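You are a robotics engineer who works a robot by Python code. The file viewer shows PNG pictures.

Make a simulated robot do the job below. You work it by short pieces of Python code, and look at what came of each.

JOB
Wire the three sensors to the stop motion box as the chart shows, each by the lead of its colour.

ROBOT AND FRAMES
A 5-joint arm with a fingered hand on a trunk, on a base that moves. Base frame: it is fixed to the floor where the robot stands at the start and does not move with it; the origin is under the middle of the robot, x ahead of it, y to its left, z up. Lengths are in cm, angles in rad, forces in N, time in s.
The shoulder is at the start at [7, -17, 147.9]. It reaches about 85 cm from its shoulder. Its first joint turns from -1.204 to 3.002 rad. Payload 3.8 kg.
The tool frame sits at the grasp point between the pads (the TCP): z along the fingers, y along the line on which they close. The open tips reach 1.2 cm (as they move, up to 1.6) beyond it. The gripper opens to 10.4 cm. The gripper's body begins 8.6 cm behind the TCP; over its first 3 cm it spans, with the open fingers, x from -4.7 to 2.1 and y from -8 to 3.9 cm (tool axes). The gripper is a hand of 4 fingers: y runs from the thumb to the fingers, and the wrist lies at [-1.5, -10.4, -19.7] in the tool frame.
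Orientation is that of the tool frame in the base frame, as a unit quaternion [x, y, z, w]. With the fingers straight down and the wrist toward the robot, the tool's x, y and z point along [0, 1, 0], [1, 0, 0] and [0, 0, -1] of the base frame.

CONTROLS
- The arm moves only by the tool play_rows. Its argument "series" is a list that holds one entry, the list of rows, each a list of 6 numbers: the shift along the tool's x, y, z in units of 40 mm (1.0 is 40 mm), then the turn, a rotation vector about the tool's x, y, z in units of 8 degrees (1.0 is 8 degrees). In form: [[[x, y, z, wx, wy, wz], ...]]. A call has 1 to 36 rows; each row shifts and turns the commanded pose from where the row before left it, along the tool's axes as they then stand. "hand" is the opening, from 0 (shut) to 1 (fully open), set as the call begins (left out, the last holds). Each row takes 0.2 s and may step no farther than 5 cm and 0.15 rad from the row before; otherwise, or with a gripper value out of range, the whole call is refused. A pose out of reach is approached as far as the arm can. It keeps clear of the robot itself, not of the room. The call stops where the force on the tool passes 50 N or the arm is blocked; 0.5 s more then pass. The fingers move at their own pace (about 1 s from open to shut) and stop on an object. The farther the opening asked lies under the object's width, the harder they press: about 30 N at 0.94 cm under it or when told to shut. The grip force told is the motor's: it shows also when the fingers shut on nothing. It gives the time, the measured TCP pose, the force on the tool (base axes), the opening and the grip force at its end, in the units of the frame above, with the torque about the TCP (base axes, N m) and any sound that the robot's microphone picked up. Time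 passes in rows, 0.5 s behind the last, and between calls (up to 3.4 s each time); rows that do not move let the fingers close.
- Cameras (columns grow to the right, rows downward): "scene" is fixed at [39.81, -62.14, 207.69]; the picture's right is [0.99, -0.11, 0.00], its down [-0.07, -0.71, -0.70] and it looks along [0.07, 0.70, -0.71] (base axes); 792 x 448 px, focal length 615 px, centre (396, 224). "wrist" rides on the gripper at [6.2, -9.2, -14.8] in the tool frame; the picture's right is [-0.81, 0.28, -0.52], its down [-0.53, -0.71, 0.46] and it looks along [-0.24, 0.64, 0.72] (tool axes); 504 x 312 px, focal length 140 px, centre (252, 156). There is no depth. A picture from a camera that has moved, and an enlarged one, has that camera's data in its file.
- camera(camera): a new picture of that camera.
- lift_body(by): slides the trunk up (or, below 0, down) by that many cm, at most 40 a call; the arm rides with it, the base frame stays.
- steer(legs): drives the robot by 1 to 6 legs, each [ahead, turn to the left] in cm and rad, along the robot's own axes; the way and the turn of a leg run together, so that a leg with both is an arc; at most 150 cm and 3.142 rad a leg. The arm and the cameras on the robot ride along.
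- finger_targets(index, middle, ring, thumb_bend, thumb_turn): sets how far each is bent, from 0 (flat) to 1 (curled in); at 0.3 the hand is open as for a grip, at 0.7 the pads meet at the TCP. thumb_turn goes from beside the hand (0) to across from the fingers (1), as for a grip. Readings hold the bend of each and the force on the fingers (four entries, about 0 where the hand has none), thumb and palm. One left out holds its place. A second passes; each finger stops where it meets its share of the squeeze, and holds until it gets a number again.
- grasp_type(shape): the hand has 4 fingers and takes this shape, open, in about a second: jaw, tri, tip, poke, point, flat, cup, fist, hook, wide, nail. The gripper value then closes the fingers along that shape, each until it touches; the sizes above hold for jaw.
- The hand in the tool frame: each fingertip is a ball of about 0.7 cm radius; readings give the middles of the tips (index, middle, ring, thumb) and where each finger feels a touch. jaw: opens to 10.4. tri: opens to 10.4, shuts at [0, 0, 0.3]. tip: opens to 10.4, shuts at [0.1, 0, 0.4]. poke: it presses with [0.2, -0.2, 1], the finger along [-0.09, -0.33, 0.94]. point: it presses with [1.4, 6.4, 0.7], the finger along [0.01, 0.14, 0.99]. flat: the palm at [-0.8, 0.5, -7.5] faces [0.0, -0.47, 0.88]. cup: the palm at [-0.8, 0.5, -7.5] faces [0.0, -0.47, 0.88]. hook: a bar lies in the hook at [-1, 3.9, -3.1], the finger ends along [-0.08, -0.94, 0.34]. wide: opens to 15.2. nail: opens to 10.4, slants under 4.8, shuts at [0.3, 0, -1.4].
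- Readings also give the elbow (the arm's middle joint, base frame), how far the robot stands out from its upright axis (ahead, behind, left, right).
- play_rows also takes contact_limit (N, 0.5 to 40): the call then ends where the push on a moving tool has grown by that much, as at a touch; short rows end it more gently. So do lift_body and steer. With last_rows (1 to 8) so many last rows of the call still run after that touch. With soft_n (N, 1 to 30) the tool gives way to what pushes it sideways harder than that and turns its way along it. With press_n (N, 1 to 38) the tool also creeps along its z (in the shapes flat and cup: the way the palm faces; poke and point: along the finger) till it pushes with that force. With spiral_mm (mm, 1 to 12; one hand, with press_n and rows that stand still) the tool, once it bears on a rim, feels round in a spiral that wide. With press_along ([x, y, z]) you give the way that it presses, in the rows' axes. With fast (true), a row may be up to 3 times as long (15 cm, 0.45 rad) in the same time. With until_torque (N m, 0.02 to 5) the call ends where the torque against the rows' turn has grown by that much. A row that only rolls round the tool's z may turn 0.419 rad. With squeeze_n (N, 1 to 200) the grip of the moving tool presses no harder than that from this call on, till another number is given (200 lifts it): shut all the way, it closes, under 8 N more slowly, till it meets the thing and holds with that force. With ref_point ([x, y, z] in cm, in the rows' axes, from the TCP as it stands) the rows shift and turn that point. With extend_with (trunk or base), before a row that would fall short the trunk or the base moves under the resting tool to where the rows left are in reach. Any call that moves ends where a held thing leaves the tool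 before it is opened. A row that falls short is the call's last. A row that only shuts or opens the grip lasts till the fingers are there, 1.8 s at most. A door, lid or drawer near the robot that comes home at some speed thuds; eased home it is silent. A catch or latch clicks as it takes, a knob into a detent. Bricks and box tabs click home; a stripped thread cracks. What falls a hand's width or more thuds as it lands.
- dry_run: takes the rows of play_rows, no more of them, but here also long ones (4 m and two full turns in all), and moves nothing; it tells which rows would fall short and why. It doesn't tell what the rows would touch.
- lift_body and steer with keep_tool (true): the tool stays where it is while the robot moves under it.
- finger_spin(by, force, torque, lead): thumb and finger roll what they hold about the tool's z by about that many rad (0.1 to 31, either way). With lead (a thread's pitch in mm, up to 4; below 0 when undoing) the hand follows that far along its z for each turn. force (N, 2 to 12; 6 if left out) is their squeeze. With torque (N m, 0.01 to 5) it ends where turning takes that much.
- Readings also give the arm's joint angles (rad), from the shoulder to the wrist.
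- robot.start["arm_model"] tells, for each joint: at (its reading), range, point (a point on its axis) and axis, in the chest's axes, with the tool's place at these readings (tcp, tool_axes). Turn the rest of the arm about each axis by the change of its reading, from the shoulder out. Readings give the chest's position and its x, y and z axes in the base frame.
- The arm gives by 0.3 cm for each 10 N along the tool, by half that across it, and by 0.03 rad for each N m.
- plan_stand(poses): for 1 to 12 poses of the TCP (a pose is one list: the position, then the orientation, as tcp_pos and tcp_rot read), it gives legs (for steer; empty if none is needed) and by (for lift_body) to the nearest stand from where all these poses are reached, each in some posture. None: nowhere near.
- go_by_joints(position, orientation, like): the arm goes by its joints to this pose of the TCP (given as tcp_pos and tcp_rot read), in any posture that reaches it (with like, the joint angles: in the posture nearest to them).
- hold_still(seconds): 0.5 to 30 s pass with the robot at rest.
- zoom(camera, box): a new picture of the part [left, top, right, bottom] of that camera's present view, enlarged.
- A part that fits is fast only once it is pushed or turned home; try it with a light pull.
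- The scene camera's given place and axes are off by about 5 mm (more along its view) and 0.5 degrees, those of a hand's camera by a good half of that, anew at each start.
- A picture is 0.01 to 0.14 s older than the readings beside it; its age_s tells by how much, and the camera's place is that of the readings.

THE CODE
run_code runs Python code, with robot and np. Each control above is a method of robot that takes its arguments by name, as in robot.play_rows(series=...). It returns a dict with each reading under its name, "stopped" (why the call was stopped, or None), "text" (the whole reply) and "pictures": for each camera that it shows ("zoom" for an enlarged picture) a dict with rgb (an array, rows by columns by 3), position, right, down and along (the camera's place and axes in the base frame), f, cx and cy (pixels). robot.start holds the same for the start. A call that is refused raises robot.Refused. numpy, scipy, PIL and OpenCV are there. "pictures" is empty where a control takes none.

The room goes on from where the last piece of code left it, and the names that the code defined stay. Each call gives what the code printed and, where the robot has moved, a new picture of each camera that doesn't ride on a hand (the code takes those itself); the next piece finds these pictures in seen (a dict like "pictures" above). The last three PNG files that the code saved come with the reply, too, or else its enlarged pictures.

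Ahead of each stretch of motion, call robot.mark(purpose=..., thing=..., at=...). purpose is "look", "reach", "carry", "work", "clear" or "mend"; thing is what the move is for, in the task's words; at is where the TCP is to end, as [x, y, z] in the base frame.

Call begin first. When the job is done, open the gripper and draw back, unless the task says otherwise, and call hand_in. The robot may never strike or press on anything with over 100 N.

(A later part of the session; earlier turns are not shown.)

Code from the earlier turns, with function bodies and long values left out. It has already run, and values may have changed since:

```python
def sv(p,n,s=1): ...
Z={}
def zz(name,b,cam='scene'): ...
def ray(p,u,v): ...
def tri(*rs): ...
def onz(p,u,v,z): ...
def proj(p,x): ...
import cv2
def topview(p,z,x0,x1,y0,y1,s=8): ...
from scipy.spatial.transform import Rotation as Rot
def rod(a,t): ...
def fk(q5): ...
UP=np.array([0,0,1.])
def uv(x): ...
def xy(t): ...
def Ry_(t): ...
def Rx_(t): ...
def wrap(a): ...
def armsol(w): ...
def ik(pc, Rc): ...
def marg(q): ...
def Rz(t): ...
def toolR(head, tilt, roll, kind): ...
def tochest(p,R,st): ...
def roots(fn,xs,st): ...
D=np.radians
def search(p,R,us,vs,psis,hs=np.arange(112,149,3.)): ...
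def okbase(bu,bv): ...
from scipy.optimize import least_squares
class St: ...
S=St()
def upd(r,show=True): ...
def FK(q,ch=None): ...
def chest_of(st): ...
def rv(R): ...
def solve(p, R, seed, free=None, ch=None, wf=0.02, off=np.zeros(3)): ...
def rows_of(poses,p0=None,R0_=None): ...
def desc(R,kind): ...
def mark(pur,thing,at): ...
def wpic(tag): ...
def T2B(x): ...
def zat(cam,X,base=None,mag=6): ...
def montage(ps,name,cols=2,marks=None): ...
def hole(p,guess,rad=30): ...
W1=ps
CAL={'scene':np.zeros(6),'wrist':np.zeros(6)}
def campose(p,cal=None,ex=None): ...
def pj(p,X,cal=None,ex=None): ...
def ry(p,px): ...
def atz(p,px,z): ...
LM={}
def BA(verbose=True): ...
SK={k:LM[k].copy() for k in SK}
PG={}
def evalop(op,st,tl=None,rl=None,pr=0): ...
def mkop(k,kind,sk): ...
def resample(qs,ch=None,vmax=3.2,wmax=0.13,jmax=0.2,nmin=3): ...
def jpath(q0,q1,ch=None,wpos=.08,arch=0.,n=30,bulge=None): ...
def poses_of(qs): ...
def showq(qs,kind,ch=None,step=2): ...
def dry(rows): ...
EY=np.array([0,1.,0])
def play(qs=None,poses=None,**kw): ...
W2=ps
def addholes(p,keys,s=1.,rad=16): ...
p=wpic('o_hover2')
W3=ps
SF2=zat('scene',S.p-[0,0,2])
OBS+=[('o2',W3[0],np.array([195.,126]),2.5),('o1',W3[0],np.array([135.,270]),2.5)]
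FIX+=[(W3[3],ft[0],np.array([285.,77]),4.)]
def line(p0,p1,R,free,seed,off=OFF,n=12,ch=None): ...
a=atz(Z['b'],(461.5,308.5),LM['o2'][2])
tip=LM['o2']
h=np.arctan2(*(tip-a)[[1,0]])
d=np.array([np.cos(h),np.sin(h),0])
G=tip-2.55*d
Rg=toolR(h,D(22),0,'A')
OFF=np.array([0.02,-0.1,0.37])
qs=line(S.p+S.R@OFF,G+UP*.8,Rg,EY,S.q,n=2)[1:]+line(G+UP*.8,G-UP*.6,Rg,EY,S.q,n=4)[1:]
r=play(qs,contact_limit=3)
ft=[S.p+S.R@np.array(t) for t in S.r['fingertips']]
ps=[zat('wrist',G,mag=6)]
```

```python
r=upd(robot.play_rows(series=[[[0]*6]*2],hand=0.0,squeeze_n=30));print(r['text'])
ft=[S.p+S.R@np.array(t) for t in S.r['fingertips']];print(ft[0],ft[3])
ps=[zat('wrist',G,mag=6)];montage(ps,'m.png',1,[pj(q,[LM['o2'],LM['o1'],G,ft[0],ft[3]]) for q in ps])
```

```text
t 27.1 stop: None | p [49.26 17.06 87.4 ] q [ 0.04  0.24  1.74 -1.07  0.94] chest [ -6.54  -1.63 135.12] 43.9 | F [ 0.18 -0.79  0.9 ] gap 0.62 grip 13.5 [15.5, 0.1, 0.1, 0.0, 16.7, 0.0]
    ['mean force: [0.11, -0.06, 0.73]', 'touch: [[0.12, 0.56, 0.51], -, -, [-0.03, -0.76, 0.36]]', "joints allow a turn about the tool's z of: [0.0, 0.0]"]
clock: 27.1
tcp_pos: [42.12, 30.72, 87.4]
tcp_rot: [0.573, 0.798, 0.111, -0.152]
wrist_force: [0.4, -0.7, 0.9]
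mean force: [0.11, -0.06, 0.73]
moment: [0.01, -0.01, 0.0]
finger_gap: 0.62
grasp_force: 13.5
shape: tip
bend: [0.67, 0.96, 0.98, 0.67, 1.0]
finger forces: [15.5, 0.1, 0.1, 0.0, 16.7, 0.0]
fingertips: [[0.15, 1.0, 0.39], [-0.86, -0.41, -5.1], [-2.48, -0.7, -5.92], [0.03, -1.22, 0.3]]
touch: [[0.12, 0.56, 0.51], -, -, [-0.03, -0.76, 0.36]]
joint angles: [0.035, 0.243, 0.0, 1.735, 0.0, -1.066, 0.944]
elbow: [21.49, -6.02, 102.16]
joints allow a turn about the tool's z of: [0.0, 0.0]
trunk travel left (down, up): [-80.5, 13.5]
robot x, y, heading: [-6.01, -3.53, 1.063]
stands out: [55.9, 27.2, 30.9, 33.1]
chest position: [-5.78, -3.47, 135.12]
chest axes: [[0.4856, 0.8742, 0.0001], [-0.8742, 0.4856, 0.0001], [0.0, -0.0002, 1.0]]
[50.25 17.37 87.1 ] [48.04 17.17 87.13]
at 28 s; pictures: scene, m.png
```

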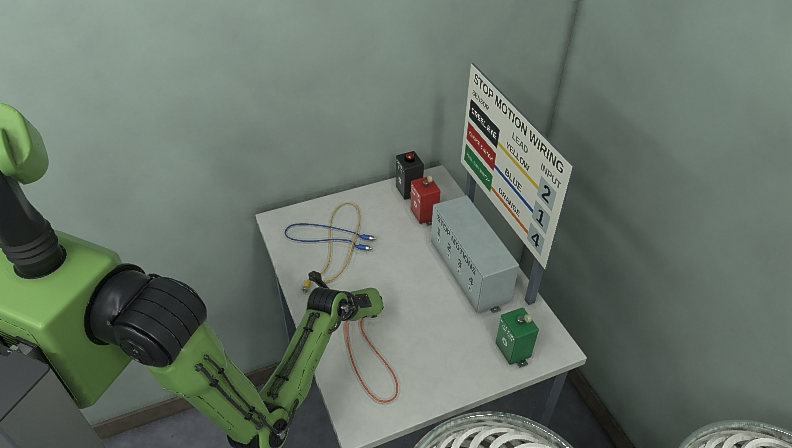

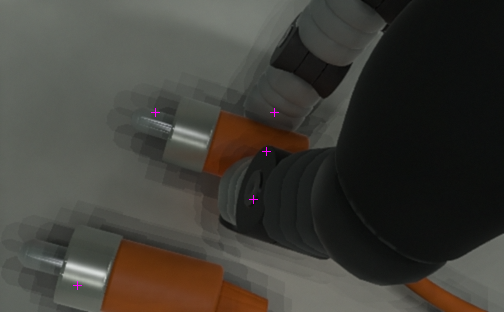

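```python
H0=ps[0];H0p,H0R=S.p.copy(),S.R.copy()
import inspect
ZP=86.98
def BA(verbose=True):
    names=sorted({o[0] for o in OBS});keys=[]
    def key(p): return tuple(np.round(p['position'],0))+tuple(np.round(p['along'],1)) if p['cam']=='wrist' else None
    for o in OBS:
        k=key(o[1])
        if k and k not in keys: keys.append(k)
    x0=np.r_[CAL['scene'],CAL['wrist'],np.zeros(6*len(keys))]
    for n in names: x0=np.r_[x0,LM[n]]
    nk=12+6*len(keys);ki=[keys.index(key(o[1])) if key(o[1]) else None for o in OBS]
    def f(x):
        cal={'scene':x[:6],'wrist':x[6:12]};L=dict(zip(names,x[nk:].reshape(-1,3)));ex=x[12:nk].reshape(-1,6)
        r=[x[:6]/np.r_[.5,.5,.8,[D(.5)]*3],x[6:12]/np.r_[.3,.3,.4,[D(.3)]*3],(ex/np.r_[[.04]*3,[D(.08)]*3]).ravel()]
        for (n,p,px,s),k in zip(OBS,ki): r.append((pj(p,L[n],cal,ex[k] if k is not None else None)-px)/s)
        for p,X,px,s in FIX: r.append((pj(p,X,cal)-px)/s)
        zs=np.array([L[k][2] for k in SK]);r.append((zs-zs.mean())/.03)
        A=np.array([[1,L[k][1]] for k in SK]);us=np.array([L[k][0] for k in SK]);r.append((us-A@np.linalg.lstsq(A,us,rcond=None)[0])/.05)
        zs=np.array([L[k][2] for k in ('b1','b2','y1','y2','o1','o2')]);r.append((zs-zs.mean())/.06);r.append([(zs.mean()-ZP)/.08])
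        return np.concatenate(r)
    s=least_squares(f,x0,loss='soft_l1',f_scale=2,max_nfev=15);x=s.x
    CAL['scene']=x[:6];CAL['wrist']=x[6:12];LM.update(zip(names,x[nk:].reshape(-1,3)))
    print('cost',round(s.cost,1),'n',len(s.fun)-len(x),'scene',x[:3],np.degrees(x[3:6]),'wrist',x[6:9],np.degrees(x[9:12]))
    if verbose: print({n:LM[n] for n in names if n[0]!='g' or n=='grn'})
    rr=s.fun[nk:nk+2*(len(OBS)+len(FIX))].reshape(-1,2)
    print('big',[((OBS[i][0] if i<len(OBS) else 'fix'),i,rr[i].round(1)) for i in range(len(rr)) if np.abs(rr[i]).max()>2])
BA()
mark('carry','orange lead to the full can switch',LM['grn']-[2,0,0])
qs=resample(line(S.p+S.R@OFF,S.p+S.R@OFF+UP*3,S.R,EY,S.q),vmax=1.2)
r=play(qs);print(r['fingertips'],r.get('touch'))
def zhand(box=(210,158,294,210)):
    p=dict(robot.zoom(camera='wrist',box=list(box))['pictures']['zoom']);p['cam']='wrist';p['tp']=S.p.copy();p['tR']=S.R.copy();return p
print(H0['cx'],H0['cy'])
l=int(round(252-H0['cx']/6));t=int(round(156-H0['cy']/6));HB=(l,t,l+84,t+52);print(HB)
H1=zhand(HB);print(H1['cx'],H1['cy']);montage([H0,H1],'m.png',2)
```

```text
cost 11.5 n 81 scene [ 0.59 -0.28 -0.29] [ 0.66  0.15 -0.37] wrist [-0.35  0.15  0.11] [-0.01  0.07  0.03]
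{'1': array([75.45, 28.26, 91.09]), '2': array([75.44, 22.28, 91.09]), '3': array([75.41, 16.31, 91.09]), '4': array([75.41, 10.31, 91.09]), 'b1': array([61.6, 38.6, 87. ]), 'b2': array([59.32, 35.51, 87.  ]), 'blk': array([75.52, 54.2 , 91.1 ]), 'grn': array([75.37, -6.65, 91.1 ]), 'o1': array([45.1 , 19.75, 87.02]), 'o2': array([49.16, 19.85, 87.02]), 'red': array([75.5 , 43.22, 91.1 ]), 'y1': array([38.25, 28.02, 87.  ]), 'y2': array([41.44, 25.86, 87.01])}
big []
t 29.6 stop: None | p [49.19 16.94 90.33] q [ 0.06  0.25  1.83 -1.19  0.94] chest [ -6.53  -1.63 135.12] 43.9 | F [ 0.3  -0.72 -0.3 ] gap 0.62 grip 13.9 [11.5, 0.0, 0.1, 0.0, 11.9, 0.0]
    ['touch: [[-0.02, 0.67, 0.58], -, -, [-0.03, -0.75, 0.34]]', "joints allow a turn about the tool's z of: [0.0, 0.0]"]
   err [-0.02 -0.18 -0.09] [-0.19  0.17  0.15]
[[0.13, 0.99, 0.46], [-0.88, -0.28, -5.85], [-2.45, -0.51, -6.52], [0.03, -1.22, 0.3]] [[-0.02, 0.67, 0.58], None, None, [-0.03, -0.75, 0.34]]
264.0 -6.0
(208, 157, 292, 209)
264.0 -6.0
at 30 s; pictures: scene, m.png
```

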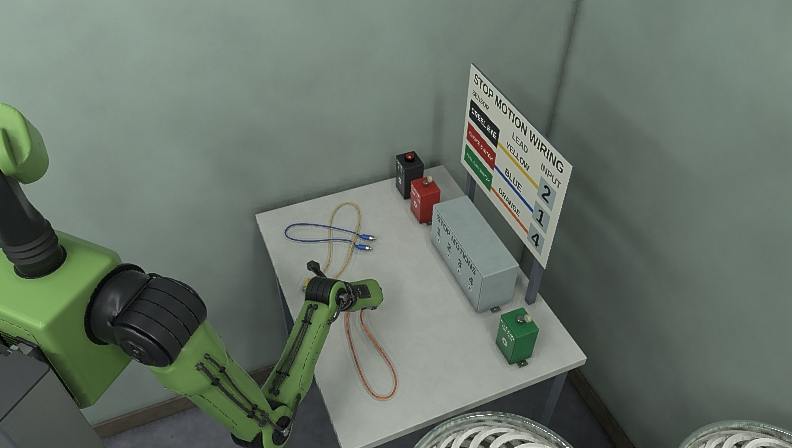

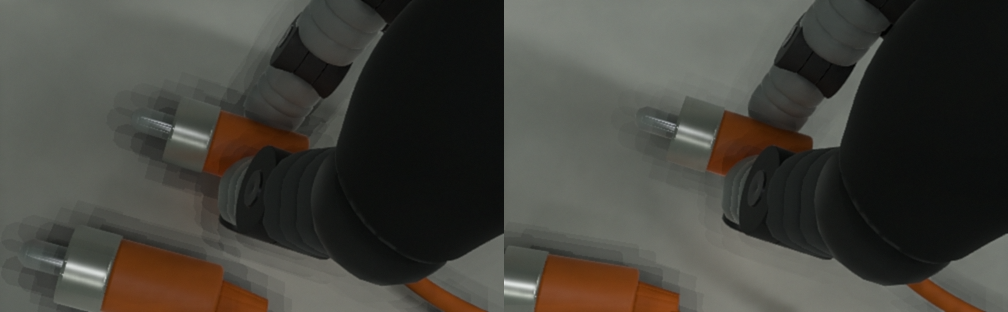

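```python
DIM=dict(rb=.68,rc=.70,lc=.8,lb=2.8,rp=.22,lp=1.0)
def basis(d):
    a=np.cross(d,[0.3,0.1,1.]);a/=np.linalg.norm(a);return a,np.cross(d,a)
def plugcurves(p,F,d,dim=None):
    # F: centre of the collar's front face, d: axis toward the pin
    m=dim or DIM;o,_=campose(p);w=o-F;n=w-d*(w@d);dist=np.linalg.norm(n);n/=dist;s=np.cross(d,n);C={}
    def sil(r,sg): c=r/dist;return r*(c*n+sg*np.sqrt(1-c*c)*s)
    def arc(r,t,a0=-80,a1=80): a=D(np.linspace(a0,a1,17));return F+d*t+r*(np.outer(np.cos(a),n)+np.outer(np.sin(a),s))
    for sg in (1,-1):
        C['body',sg]=F+np.outer(np.linspace(-m['lb']+.1,-m['lc']-.05,14),d)+sil(m['rb'],sg)
        C['col',sg]=F+np.outer(np.linspace(-m['lc']+.05,-.05,6),d)+sil(m['rc'],sg)
        C['pin',sg]=F+np.outer(np.linspace(.3,m['lp']-m['rp'],5),d)+sil(m['rp'],sg)
    C['seam',0]=arc(m['rc'],-m['lc']);C['front',0]=arc(m['rc'],0);C['rear',0]=arc(m['rb'],-m['lb'])
    c=F+d*(m['lp']-m['rp']);v=(o-c)/np.linalg.norm(o-c);t=d-v*(d@v);t/=np.linalg.norm(t);a=D(np.linspace(-80,80,9))
    C['tip',0]=c+m['rp']*(np.outer(np.cos(a),t)+np.outer(np.sin(a),np.cross(v,t)))
    return {k:pj(p,v) for k,v in C.items()}
def overlay(p,plugs=(),pts=(),s=2,crop=None,gain=1.4):
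    im=cv2.resize(np.clip(p['rgb']*gain,0,255).astype('u1'),None,fx=s,fy=s,interpolation=cv2.INTER_CUBIC)
    for F,d in plugs:
        for k,c in plugcurves(p,F,d).items():
            for x in c: cv2.circle(im,(int(round(x[0]*s-.5)),int(round(x[1]*s-.5))),1,(0,255,0),-1)
    for X in pts:
        x=pj(p,X);cv2.drawMarker(im,(int(round(x[0]*s-.5)),int(round(x[1]*s-.5))),(255,0,255),cv2.MARKER_CROSS,11,1)
    if crop is not None:
        c=pj(p,crop[0])*s;w,h=crop[1:];x0=int(np.clip(c[0]-w/2,0,im.shape[1]-w));y0=int(np.clip(c[1]-h/2,0,im.shape[0]-h));im=im[y0:y0+h,x0:x0+w]
    return {'rgb':im}
def edgeimg(p,sig=1.):
    g=cv2.GaussianBlur(p['rgb'].astype('f4'),(0,0),sig);gx=cv2.Sobel(g,cv2.CV_32F,1,0)/8;gy=cv2.Sobel(g,cv2.CV_32F,0,1)/8;return gx,gy
from scipy.ndimage import map_coordinates
from scipy.optimize import minimize
def escore(p,E,F,d,dim=None,skip=()):
    tot=0
    for k,c in plugcurves(p,F,d,dim).items():
        if k[0] in skip or k in skip: continue
        t=np.gradient(c,axis=0);t/=np.linalg.norm(t,axis=1)[:,None]+1e-9;co=[c[:,1]-.5,c[:,0]-.5]
        g=np.stack([map_coordinates(E[0][...,i],co,order=1)*t[:,1]-map_coordinates(E[1][...,i],co,order=1)*t[:,0] for i in range(3)],1)
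        tot+=np.sqrt(np.linalg.norm(g,axis=1)+.5).sum()
    return tot
def dirv(h,e=0): return np.array([np.cos(h)*np.cos(e),np.sin(h)*np.cos(e),np.sin(e)])
def fit_flat(pics,F,h,fitz=False,fitdim=False,skip=()):
    x=np.r_[F,h*3,[DIM[k] for k in DIM]];idx=[0,1,3]+([2] if fitz else [])
    for sig in (3,1.5,1):
        if sig==1.5 and fitdim: idx+=list(range(4,10))
        Es=[edgeimg(p,sig) for p in pics]
        def f(y):
            z=x.copy();z[idx]=y;return -sum(escore(p,E,z[:3],dirv(z[3]/3),dict(zip(DIM,z[4:])),skip) for p,E in zip(pics,Es))
        y=x[idx];r=minimize(f,y,method='Nelder-Mead',options=dict(initial_simplex=np.vstack([y,y+np.eye(len(y))*.03*sig]),xatol=.003,fatol=.05,maxfev=600));x[idx]=r.x
    return x[:3],x[3]/3,dict(zip(DIM,x[4:].round(3)))
h=PG['y2'][1];F,h,dm=fit_flat([W2[4],Z['b'],W1[4]],LM['y2']-.78*dirv(h),h,True,True);print(F,np.degrees(h),dm);Fy,hy=F,h
h=PG['o1'][1];F,h,dm2=fit_flat([W2[0],Z['b'],W1[3],W3[0]],LM['o1']-.78*dirv(h),h,True,True);print(F,np.degrees(h),dm2)
DIM={k:(dm[k]+dm2[k])/2 for k in dm}
montage([overlay(W2[4],[(Fy,dirv(hy))],crop=(Fy-dirv(hy),500,400)),overlay(W2[0],[(F,dirv(h))],crop=(F-dirv(h),500,400)),overlay(Z['b'],[(Fy,dirv(hy))],s=3,crop=(Fy-dirv(hy),500,400)),overlay(Z['b'],[(F,dirv(h))],s=3,crop=(F-dirv(h),500,400))],'m.png')
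```

```text
[41.75 26.33 87.11] -124.25791357604749 {'rb': np.float64(0.678), 'rc': np.float64(0.72), 'lc': np.float64(0.924), 'lb': np.float64(2.899), 'rp': np.float64(0.095), 'lp': np.float64(0.789)}
[45.01 19.15 87.29] 91.08220793536462 {'rb': np.float64(0.671), 'rc': np.float64(0.302), 'lc': np.float64(0.835), 'lb': np.float64(2.868), 'rp': np.float64(0.272), 'lp': np.float64(0.825)}
at 30 s; pictures: m.png
```

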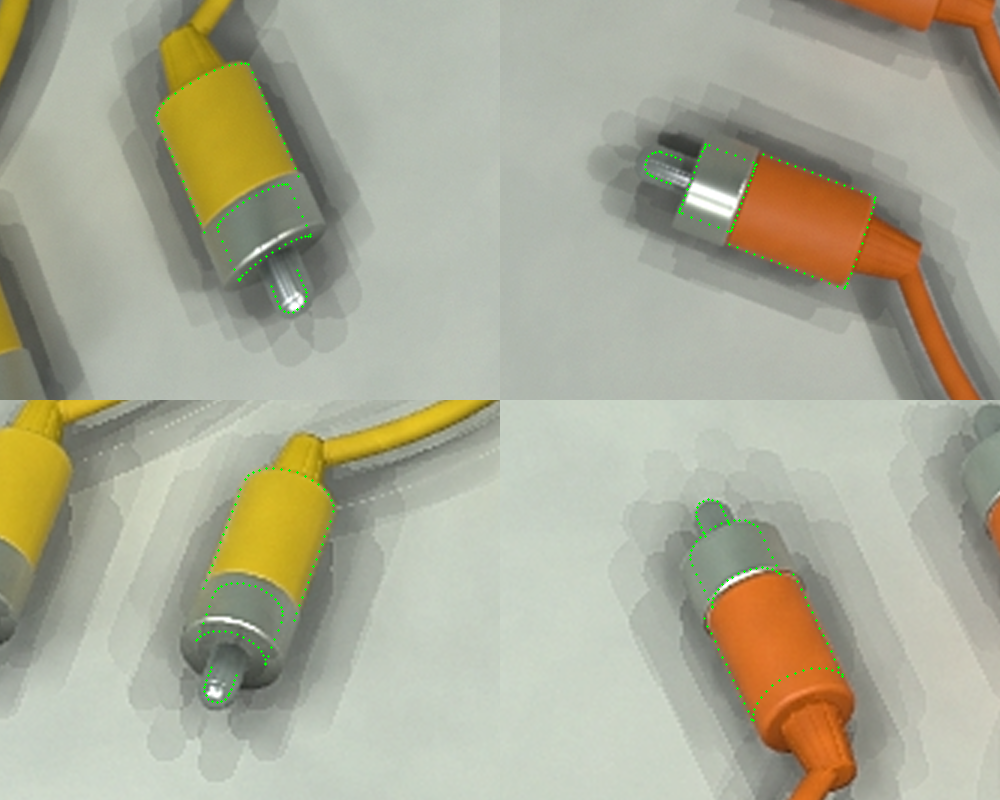

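```python
DIM=dict(rb=.675,rc=.72,lc=.88,lb=2.88,rp=.24,lp=.88)
tipc=atz(H0,(148,124),ZP+.03);h=D(97)
F,h,_=fit_flat([H0],tipc-.64*dirv(h),h,skip=('rear',));print(F,np.degrees(h))
Ft=H0R.T@(F-H0p);dt=H0R.T@dirv(h);print('in hand',Ft,dt,'axis at x=0:',Ft-dt*Ft[0]/dt[0])
montage([overlay(H0,[(F,dirv(h))],crop=(F-dirv(h),500,400)),overlay(H1,[(S.p+S.R@Ft,S.R@dt)],crop=(S.p+S.R@Ft,500,400))],'m.png')
SD_=np.array([1.,0,0])
def alignR(dt,roll,kind,ax=SD_):
    R=toolR(0,np.arcsin(np.clip(dt[2],-1,1)),0,kind);v=R@dt;c=np.cross(v,ax);R=rod(c,np.arcsin(np.linalg.norm(c)))@R if np.linalg.norm(c)>1e-6 else R
    return rod(ax,roll)@R
Ri=alignR(dt,D(16),'A');print(Ri@dt)
for back in (0,1,3.5):
    qi,e=solve(LM['grn']-SD_*back,Ri,np.array([.63,.62,.79,-1.37,2.16]),free=dt,off=Ft);print(qi,e,desc(FK(qi)[1],'A'))
qs=resample(jpath(S.q,qi,wpos=.12,arch=2.),vmax=2.6,wmax=.12);showq(qs,'A');dry(rows_of(poses_of(qs)))
p=zat('scene',[45,5,87],mag=3);sv(p,'s.png')
```

```text
[49.   19.36 87.01] 93.70949727244403
in hand [ 2.   -0.19  1.21] [ 0.93 -0.04  0.37] axis at x=0: [ 0.   -0.12  0.42]
[ 1. -0.  0.]
[ 0.66  0.62  0.78 -1.42  2.17] 0.00033112020922732434 {'yhead': np.float64(-92.2), 'yroll': np.float64(-16.1), 'tilt': np.float64(21.1)}
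[ 0.61  0.61  0.87 -1.47  2.19] 0.00046713545843596733 {'yhead': np.float64(-92.2), 'yroll': np.float64(-15.0), 'tilt': np.float64(21.1)}
[ 0.5   0.61  1.05 -1.57  2.23] 0.001087691517110826 {'yhead': np.float64(-92.2), 'yroll': np.float64(-13.0), 'tilt': np.float64(21.2)}
[49.81 16.47 90.49] [-0.2, -0.1, 20.7] el [ 20. -12. 103.] wr [ 39.   8. 108.] [ 0.06  0.27  1.82 -1.21  0.97]
[52.78 13.43 91.29] [-9.8, -2.2, 20.2] el [ 23. -13. 104.] wr [ 42.   7. 110.] [ 0.09  0.35  1.8  -1.29  1.14]
[56.08  9.95 91.89] [-22.2, -4.6, 19.3] el [ 25. -14. 105.] wr [ 45.   6. 111.] [ 0.14  0.42  1.74 -1.4   1.32]
[58.99  6.73 92.19] [-35.0, -6.6, 18.2] el [ 28. -14. 106.] wr [ 48.   5. 112.] [ 0.2   0.48  1.66 -1.49  1.49]
[61.57  3.73 92.29] [-47.9, -8.2, 17.2] el [ 30. -14. 107.] wr [ 51.   5. 112.] [ 0.27  0.52  1.55 -1.56  1.65]
[63.93  0.83 92.23] [-60.8, -9.4, 16.7] el [ 31. -13. 109.] wr [ 54.   4. 112.] [ 0.34  0.55  1.42 -1.61  1.8 ]
[66.17 -2.09 92.04] [-73.6, -10.5, 17.3] el [ 33. -13. 110.] wr [ 57.   2. 112.] [ 0.4   0.57  1.28 -1.63  1.96]
[68.37 -5.13 91.7 ] [-85.8, -11.9, 19.3] el [ 35. -12. 111.] wr [ 60.   1. 112.] [ 0.47  0.6   1.13 -1.6   2.13]
[69.56 -6.85 91.45] [-92.2, -13.0, 21.2] el [ 35. -12. 112.] wr [ 61.  -0. 111.] [ 0.5   0.61  1.05 -1.57  2.23]
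[69.56 -6.85 91.45] [-92.2, -13.0, 21.2] el [ 35. -12. 112.] wr [ 61.  -0. 111.] [ 0.5   0.61  1.05 -1.57  2.23]
DRY: every row is in reach
fingertips at the last pose, as now bent (base frame): [[69.1, 13.3, 91.0], [66.0, 12.4, 96.6], [64.3, 12.1, 96.6], [68.5, 15.3, 91.6]]
at 34 s; pictures: scene, m.png, s.png
```

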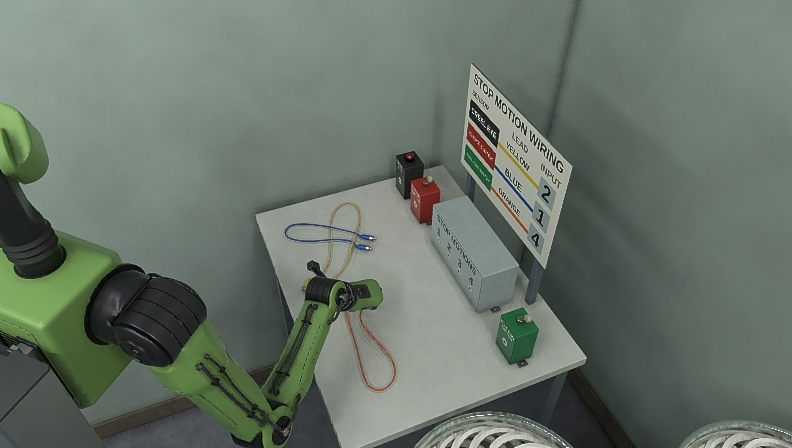

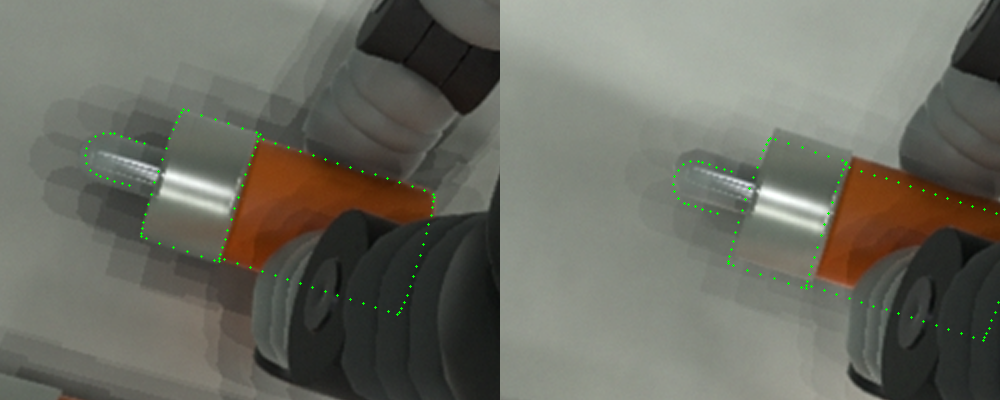

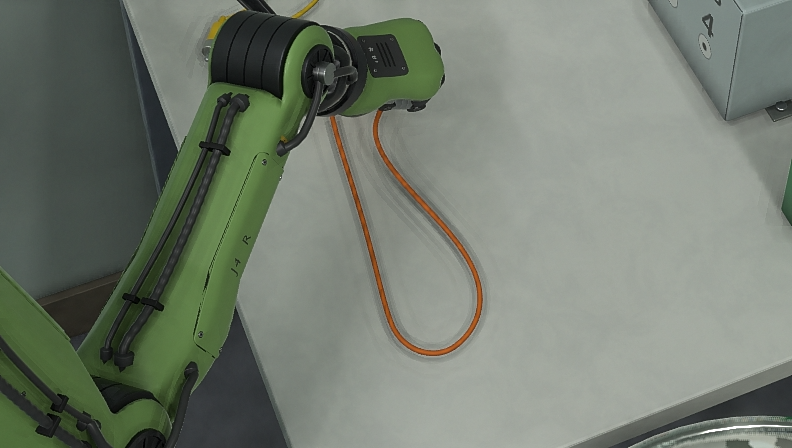

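```python
p=wpic('x');p['cam']='wrist';sv(p,'w.png',2)
a=zhand((150,150,300,243));b=zhand((150,150,300,243));montage([a,b],'m.png');print(a['age_s'])
```

```text
0.126
at 35 s; pictures: w.png, m.png
```

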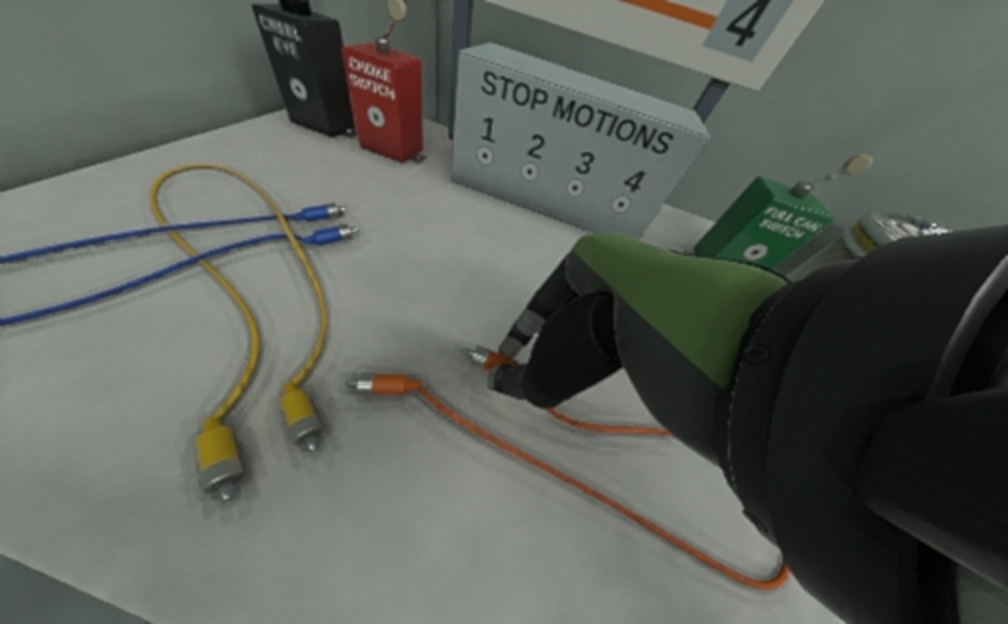

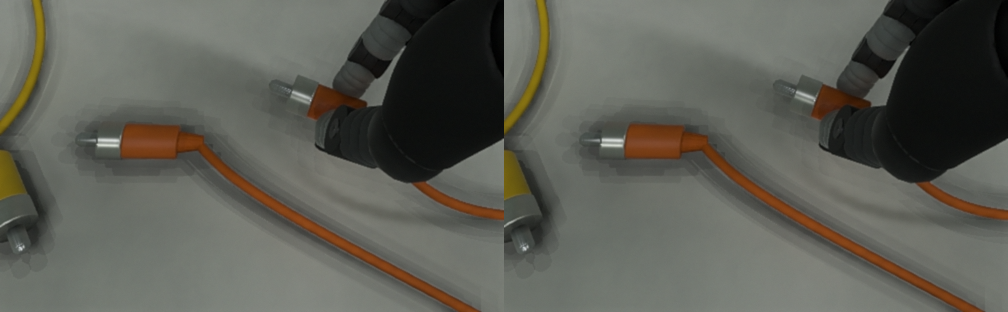

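```python
r=play(qs);print(r['fingertips'],r.get('touch'))
H2=zhand((200,146,284,198));Fw=S.p+S.R@Ft
SC=zat('scene',Fw+[1,0,0])
montage([overlay(H2,[(Fw,S.R@dt)],[LM['grn']])],'m.png',1);montage([overlay(SC,[(Fw,S.R@dt)],[LM['grn']],s=3,crop=(Fw+[1,0,0],1000,700))],'s.png',1)
```

```text
t 38.8 stop: None | p [69.64 -6.55 91.52] q [ 0.5   0.61  1.05 -1.57  2.23] chest [ -6.5   -1.63 135.12] 43.9 | F [ 0.57 -0.18  0.3 ] gap 0.74 grip 13.8 [10.9, 0.1, 0.0, 0.1, 11.3, 0.0]
    ['touch: [[0.02, 0.65, 0.46], -, -, [0.04, -0.67, 0.42]]', "joints allow a turn about the tool's z of: [0.0, 0.0]"]
   err [0.08 0.3  0.07] [ 0.35  0.16 -0.15]
[[0.13, 0.99, 0.46], [-0.84, -0.28, -5.88], [-2.5, -0.41, -6.56], [0.03, -1.22, 0.3]] [[0.02, 0.65, 0.46], None, None, [0.04, -0.67, 0.42]]
at 40 s; pictures: scene, m.png, s.png
```

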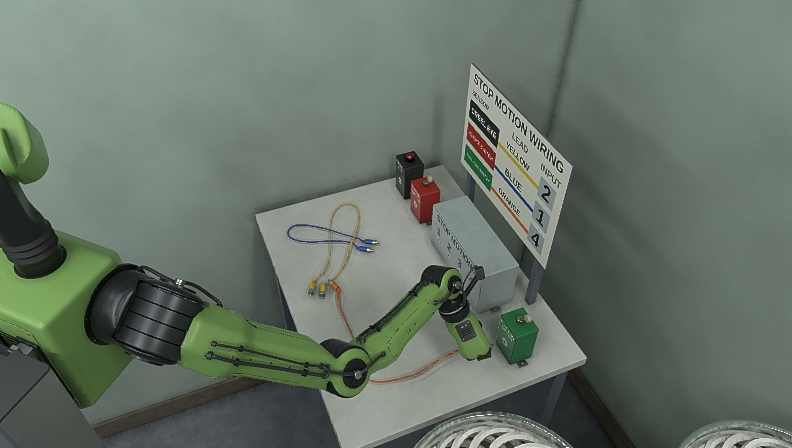

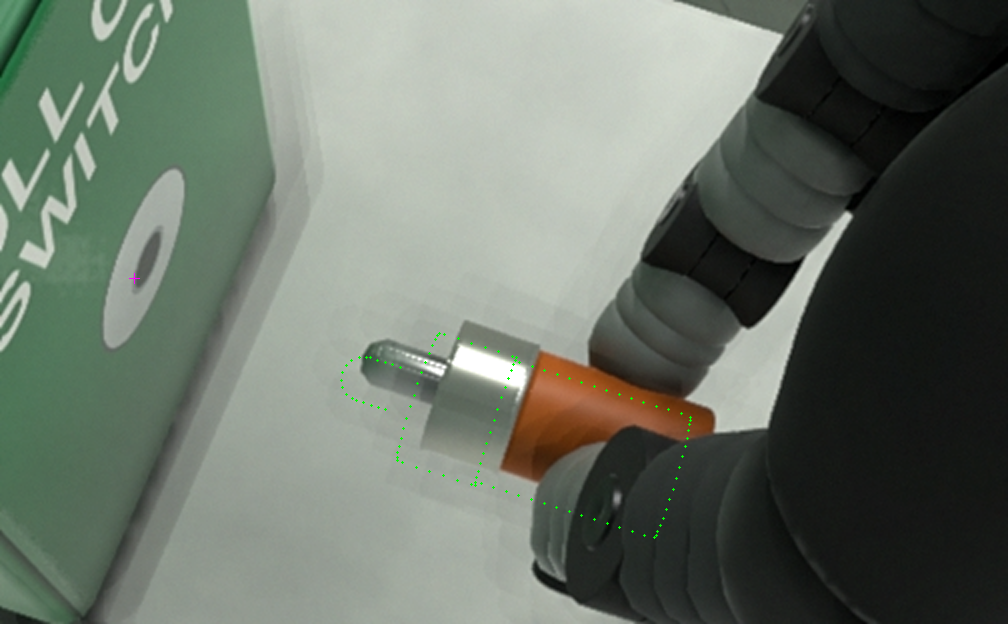

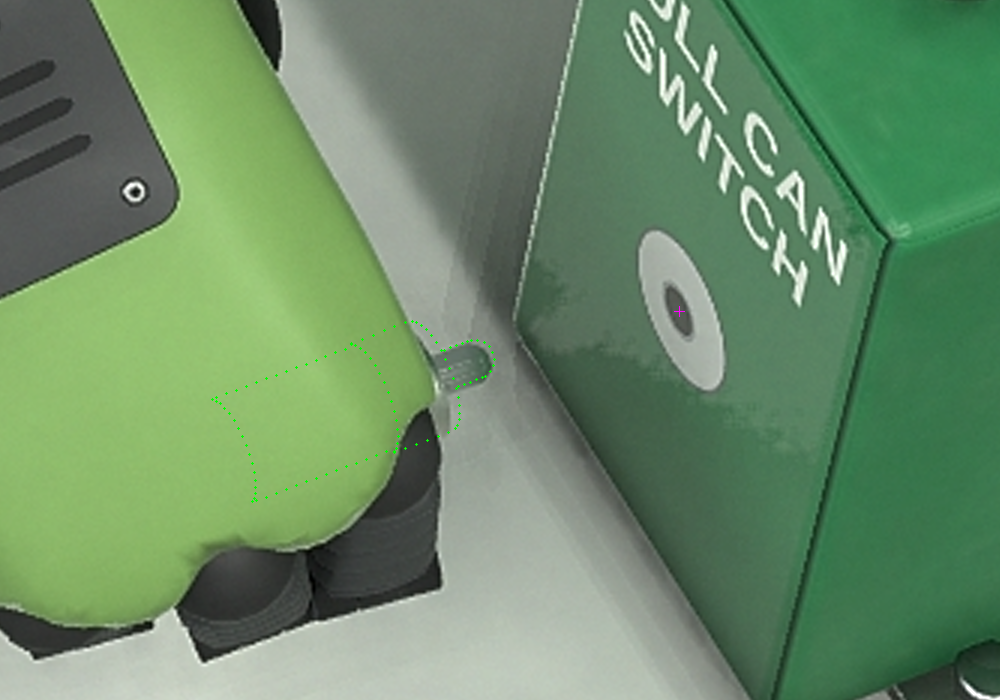

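```python
hh=hole(H2,(73,130),20);print(hh);OBS.append(('grn',H2,hh,1.));hs=hole(SC,pj(SC,LM['grn']),14);print(hs);OBS.append(('grn',SC,hs,1.))
BA()
def fit_hand(pics,Ft,dt,skips,C=None,wz=1.,d0=None):
    # 5-dof fit in the tool frame; priors: axis through the touch points' middle, pitch near d0
    d0=dt if d0 is None else d0;a,b=basis(dt);x=np.r_[Ft,0,0]
    def un(x): d=dt+(a*x[3]+b*x[4])/3;return x[:3],d/np.linalg.norm(d)
    for sig in (4,2,1):
        Es=[edgeimg(p,sig) for p in pics]
        def f(x):
            F,d=un(x);c=-sum(escore(p,E,p['tp']+p['tR']@F,p['tR']@d,None,sk) for p,E,sk in zip(pics,Es,skips))
            if C is not None: c+=np.sum((np.cross(C-F,d)/.12)**2)*2
            return c+wz*2*((d[2]-d0[2])/.06)**2
        r=minimize(f,x,method='Nelder-Mead',options=dict(initial_simplex=np.vstack([x,x+np.eye(5)*.03*sig]),xatol=.003,fatol=.05,maxfev=700));x=r.x
    return un(x)
def touchmid(r):
    t=r.get('touch');return (np.array(t[0])+np.array(t[3]))/2
C=touchmid(S.r)
F0=S.R.T@(tri(ry(H2,(192.5,181.5)),ry(SC,pj(SC,Fw+S.R@dt*.64)+[-1,0]))[0]-S.p)-.64*dt;print(F0,C)
Ft2,dt2=fit_hand([H2,SC],F0,dt,[('rear',),('rear','body','seam','col','front')],C);print(Ft2,dt2,'axis at x=0:',Ft2-dt2*Ft2[0]/dt2[0],'world dir',S.R@dt2,'tip-socket',S.p+S.R@Ft2-LM['grn'])
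Fw=S.p+S.R@Ft2
montage([overlay(H2,[(Fw,S.R@dt2)],[LM['grn']])],'m.png',1);montage([overlay(SC,[(Fw,S.R@dt2)],[LM['grn']],s=3,crop=(Fw+[1,0,0],700,400))],'s.png',1)
sv(zat('scene',[48,32,87],mag=4),'t.png')
```

```text
[ 73.86 130.17]
[423.24 261.81]
cost 13.6 n 85 scene [ 0.6  -0.25 -0.39] [ 0.66  0.14 -0.33] wrist [-0.38  0.23  0.05] [0.01 0.14 0.07]
{'1': array([75.43, 28.2 , 91.12]), '2': array([75.4 , 22.22, 91.12]), '3': array([75.38, 16.24, 91.11]), '4': array([75.37, 10.24, 91.12]), 'b1': array([61.59, 38.58, 87.  ]), 'b2': array([59.3 , 35.49, 87.  ]), 'blk': array([75.52, 54.15, 91.12]), 'grn': array([75.31, -6.74, 91.13]), 'o1': array([45.05, 19.73, 87.01]), 'o2': array([49.11, 19.82, 87.01]), 'red': array([75.48, 43.17, 91.12]), 'y1': array([38.21, 28.01, 87.  ]), 'y2': array([41.4 , 25.84, 87.  ])}
big []
[ 1.94 -0.13  0.93] [ 0.03 -0.01  0.44]
[ 1.86 -0.07  1.07] [ 0.95 -0.04  0.31] axis at x=0: [0.   0.01 0.46] world dir [ 1.   -0.    0.06] tip-socket [-3.54  0.27  0.09]
at 41 s; pictures: m.png, s.png, t.png
```

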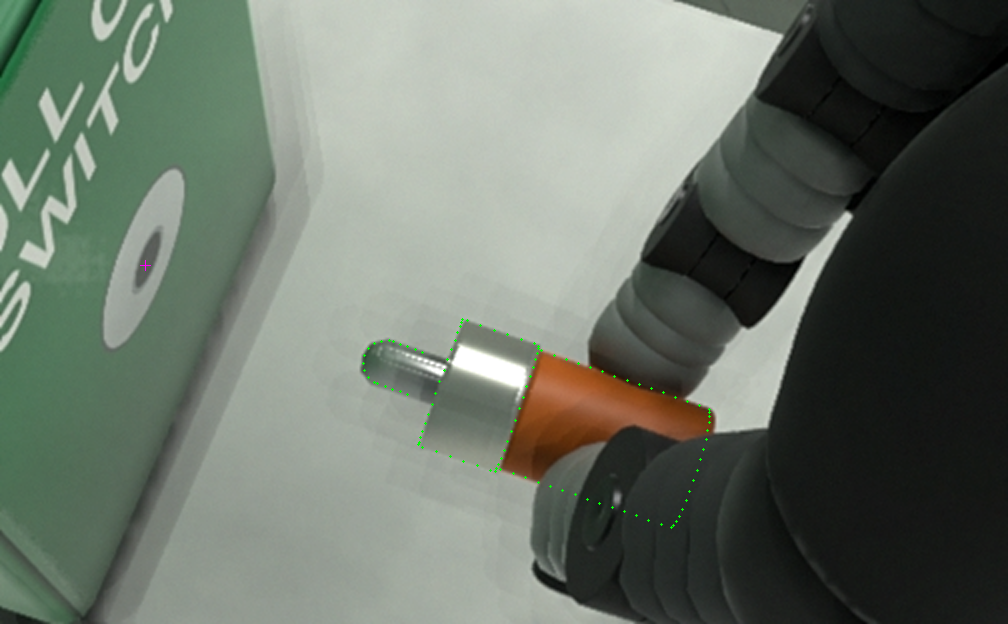

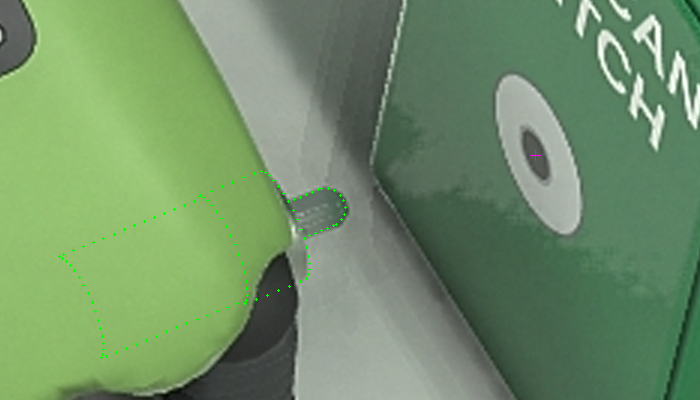

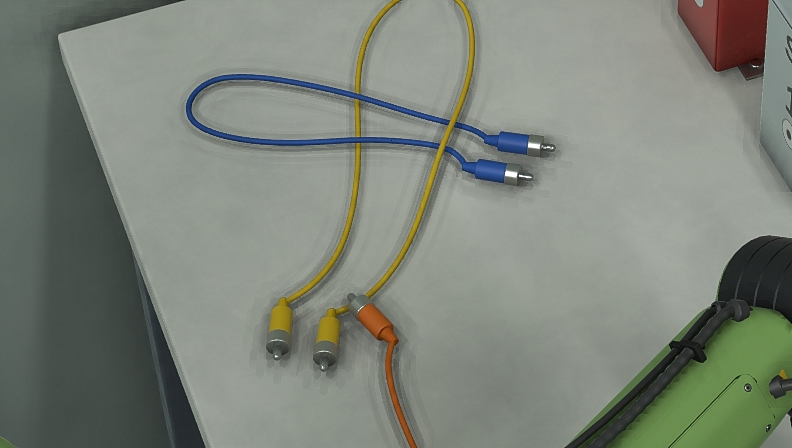

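```python
Ft=Ft2;dt=(dt2*2+dt)/3;dt/=np.linalg.norm(dt)
def goline(F1,n=4,R=None):
    # straight way of the collar's centre to F1, the plug's axis turning onto the socket's axis
    F0=S.p+S.R@Ft;v=S.R@dt;c=np.cross(v,SD_);qs=[];q=S.q
    for s in np.linspace(0,1,n+1)[1:]:
        Rs=Rot.from_rotvec(c*s).as_matrix()@S.R;q,e=solve(F0+(F1-F0)*s,Rs,q,free=dt,off=Ft);qs.append(q)
        if e>.05: print('!ik',e)
    return [FK(q)[:2] for q in qs]
def look(sk,fit=True,skS=('rear','body','seam','col','front')):
    global Ft,dt
    Hh=zhand((200,146,284,198));Fw=S.p+S.R@Ft;Sc=zat('scene',Fw+[1,0,0])
    print('model: collar-socket',Fw-LM[sk],'dir',S.R@dt)
    montage([overlay(Hh,[(Fw,S.R@dt)],[LM[sk]])],'m.png',1);montage([overlay(Sc,[(Fw,S.R@dt)],[LM[sk]],s=3,crop=(Fw+[1,0,0],700,400))],'s.png',1)
    return Hh,Sc
r=play(poses=goline(LM['grn']-SD_*1.3,4));print(r.get('touch'))
H3,SC3=look('grn')
```

```text
t 42.4 stop: None | p [71.96 -6.91 91.38] q [ 0.65  0.61  0.81 -1.47  2.14] chest [ -6.51  -1.64 135.12] 43.9 | F [-0.3  -0.64 -0.2 ] gap 0.74 grip 13.2 [10.9, 0.0, 0.0, 0.0, 11.5, 0.1]
    ['touch: [[-0.01, 0.6, 0.51], -, -, [-0.02, -0.67, 0.46]]', "joints allow a turn about the tool's z of: [0.175, 0.0]"]
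   err [ 0.07 -0.08 -0.14] [ 0.15 -0.4  -0.18]
[[-0.01, 0.6, 0.51], None, None, [-0.02, -0.67, 0.46]]
model: collar-socket [-1.23 -0.07 -0.15] dir [ 1.    0.01 -0.01]
at 42 s; pictures: scene, m.png, s.png
```

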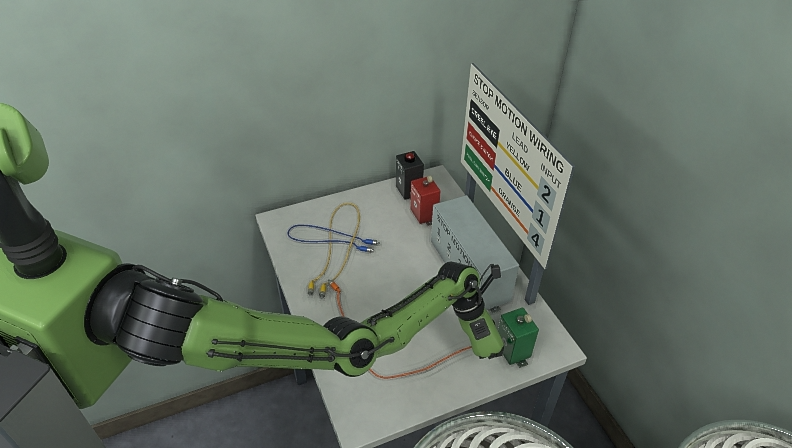

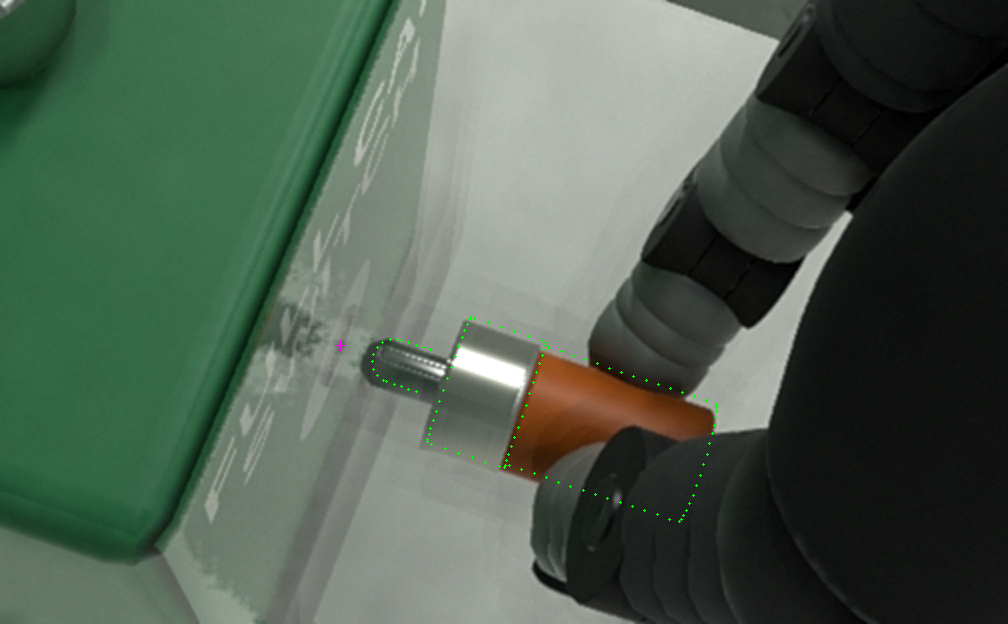

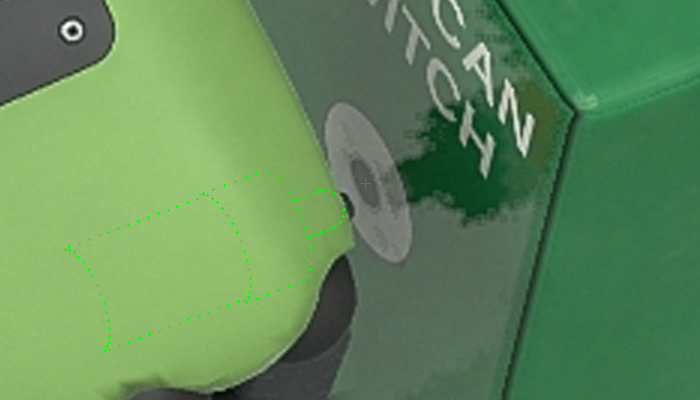

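```python
def pushposes(sk,to=0.3,first=None,step=.25):
    F0=S.p+S.R@Ft;s0=(F0-LM[sk])@SD_;first=min(s0+.25,to) if first is None else first
    P=goline(LM[sk]+SD_*first,1);q=S.q
    for s in np.arange(first+step,to+1e-6,step):
        q,e=solve(LM[sk]+SD_*s,P[0][1],q,free=dt,off=Ft);P.append(FK(q)[:2])
    return P
mark('work','orange lead into the full can switch',LM['grn']-[2,0,0])
r=play(poses=pushposes('grn',.45),contact_limit=8);print(r.get('touch'),r['moment'])
H4,SC4=look('grn')
```

```text
t 44.2 stop: stopped in row 6: the force on the tool changed by as much as was asked; the commanded pose now lies on the row's line, as far along as the tool got | p [72.85 -6.94 91.61] q [ 0.7   0.61  0.72 -1.43  2.12] chest [ -6.6   -1.65 135.12] 44.0 | F [-3.67 -1.39  0.4 ] gap 0.6 grip 29.4 [24.2, 0.0, 0.0, 0.0, 22.4, 0.0]
    ['touch: [[0.0, 0.68, 0.48], -, -, [-0.12, -0.53, 0.4]]', "joints allow a turn about the tool's z of: [0.175, 0.0]", "stopped in row 6: the force on the tool changed by as much as was asked; the commanded pose now lies on the row's line, as far along as the tool got"]
   err [-0.61 -0.1   0.1 ] [-0.7  -0.31  0.17]
[[0.0, 0.68, 0.48], None, None, [-0.12, -0.53, 0.4]] [0.02, -0.01, -0.07]
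model: collar-socket [-0.34 -0.12  0.08] dir [ 1.   -0.   -0.01]
at 44 s; pictures: scene, m.png, s.png
```

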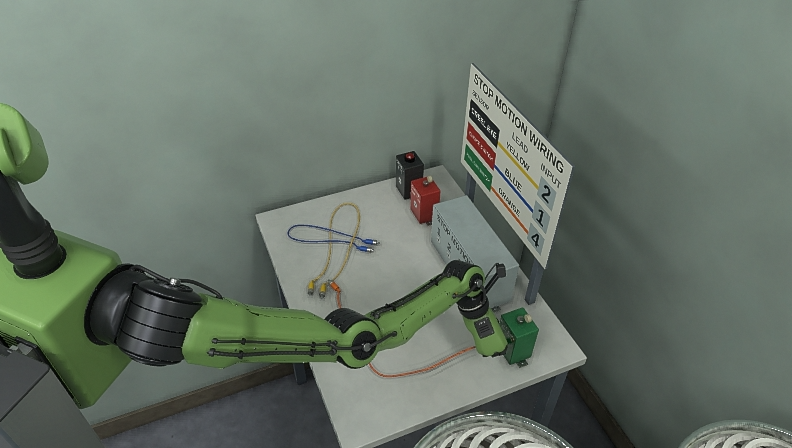

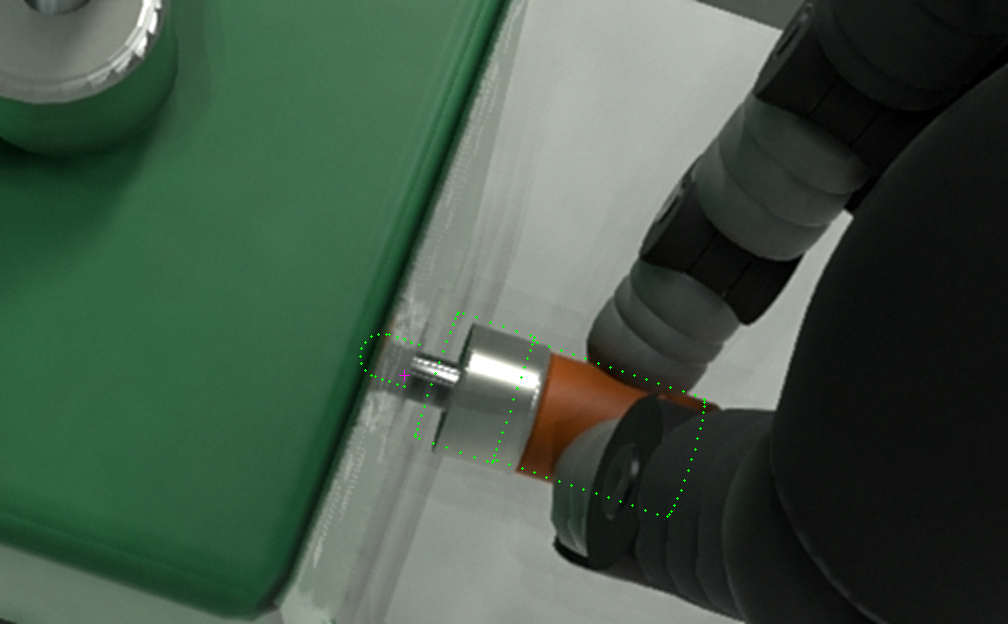

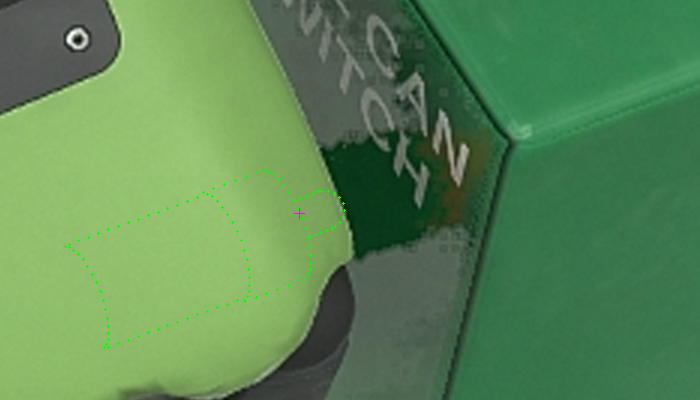

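```python
ax=S.R.T@SD_
r=upd(robot.play_rows(series=[[[0]*6]*6],press_n=15,press_along=[float(x) for x in ax]));print(r['fingertips'],r['moment'])
H5,SC5=look('grn')
```

```text
t 44.7 stop: None | p [72.89 -6.92 91.62] q [ 0.7   0.61  0.72 -1.42  2.13] chest [ -6.82  -1.51 135.25] 43.9 | F [-5.15 -1.46  0.  ] gap 0.6 grip 30.3 [24.3, 0.1, 0.0, 0.0, 22.2, 0.0]
    ['touch: [[-0.03, 0.76, 0.52], -, -, [-0.07, -0.54, 0.4]]', 'out of reach, approached as far as the arm can: row 1 (row 1: the arm is stretched; short by 0.0 cm and 0.0 rad)', "joints allow a turn about the tool's z of: [0.0, 0.0]"]
[[0.13, 0.99, 0.46], [-0.84, -0.28, -5.88], [-2.5, -0.41, -6.56], [-0.14, -0.93, 0.2]] [0.01, 0.02, -0.02]
model: collar-socket [-0.3  -0.1   0.11] dir [ 1.   -0.01  0.  ]
at 45 s; pictures: scene, m.png, s.png
```

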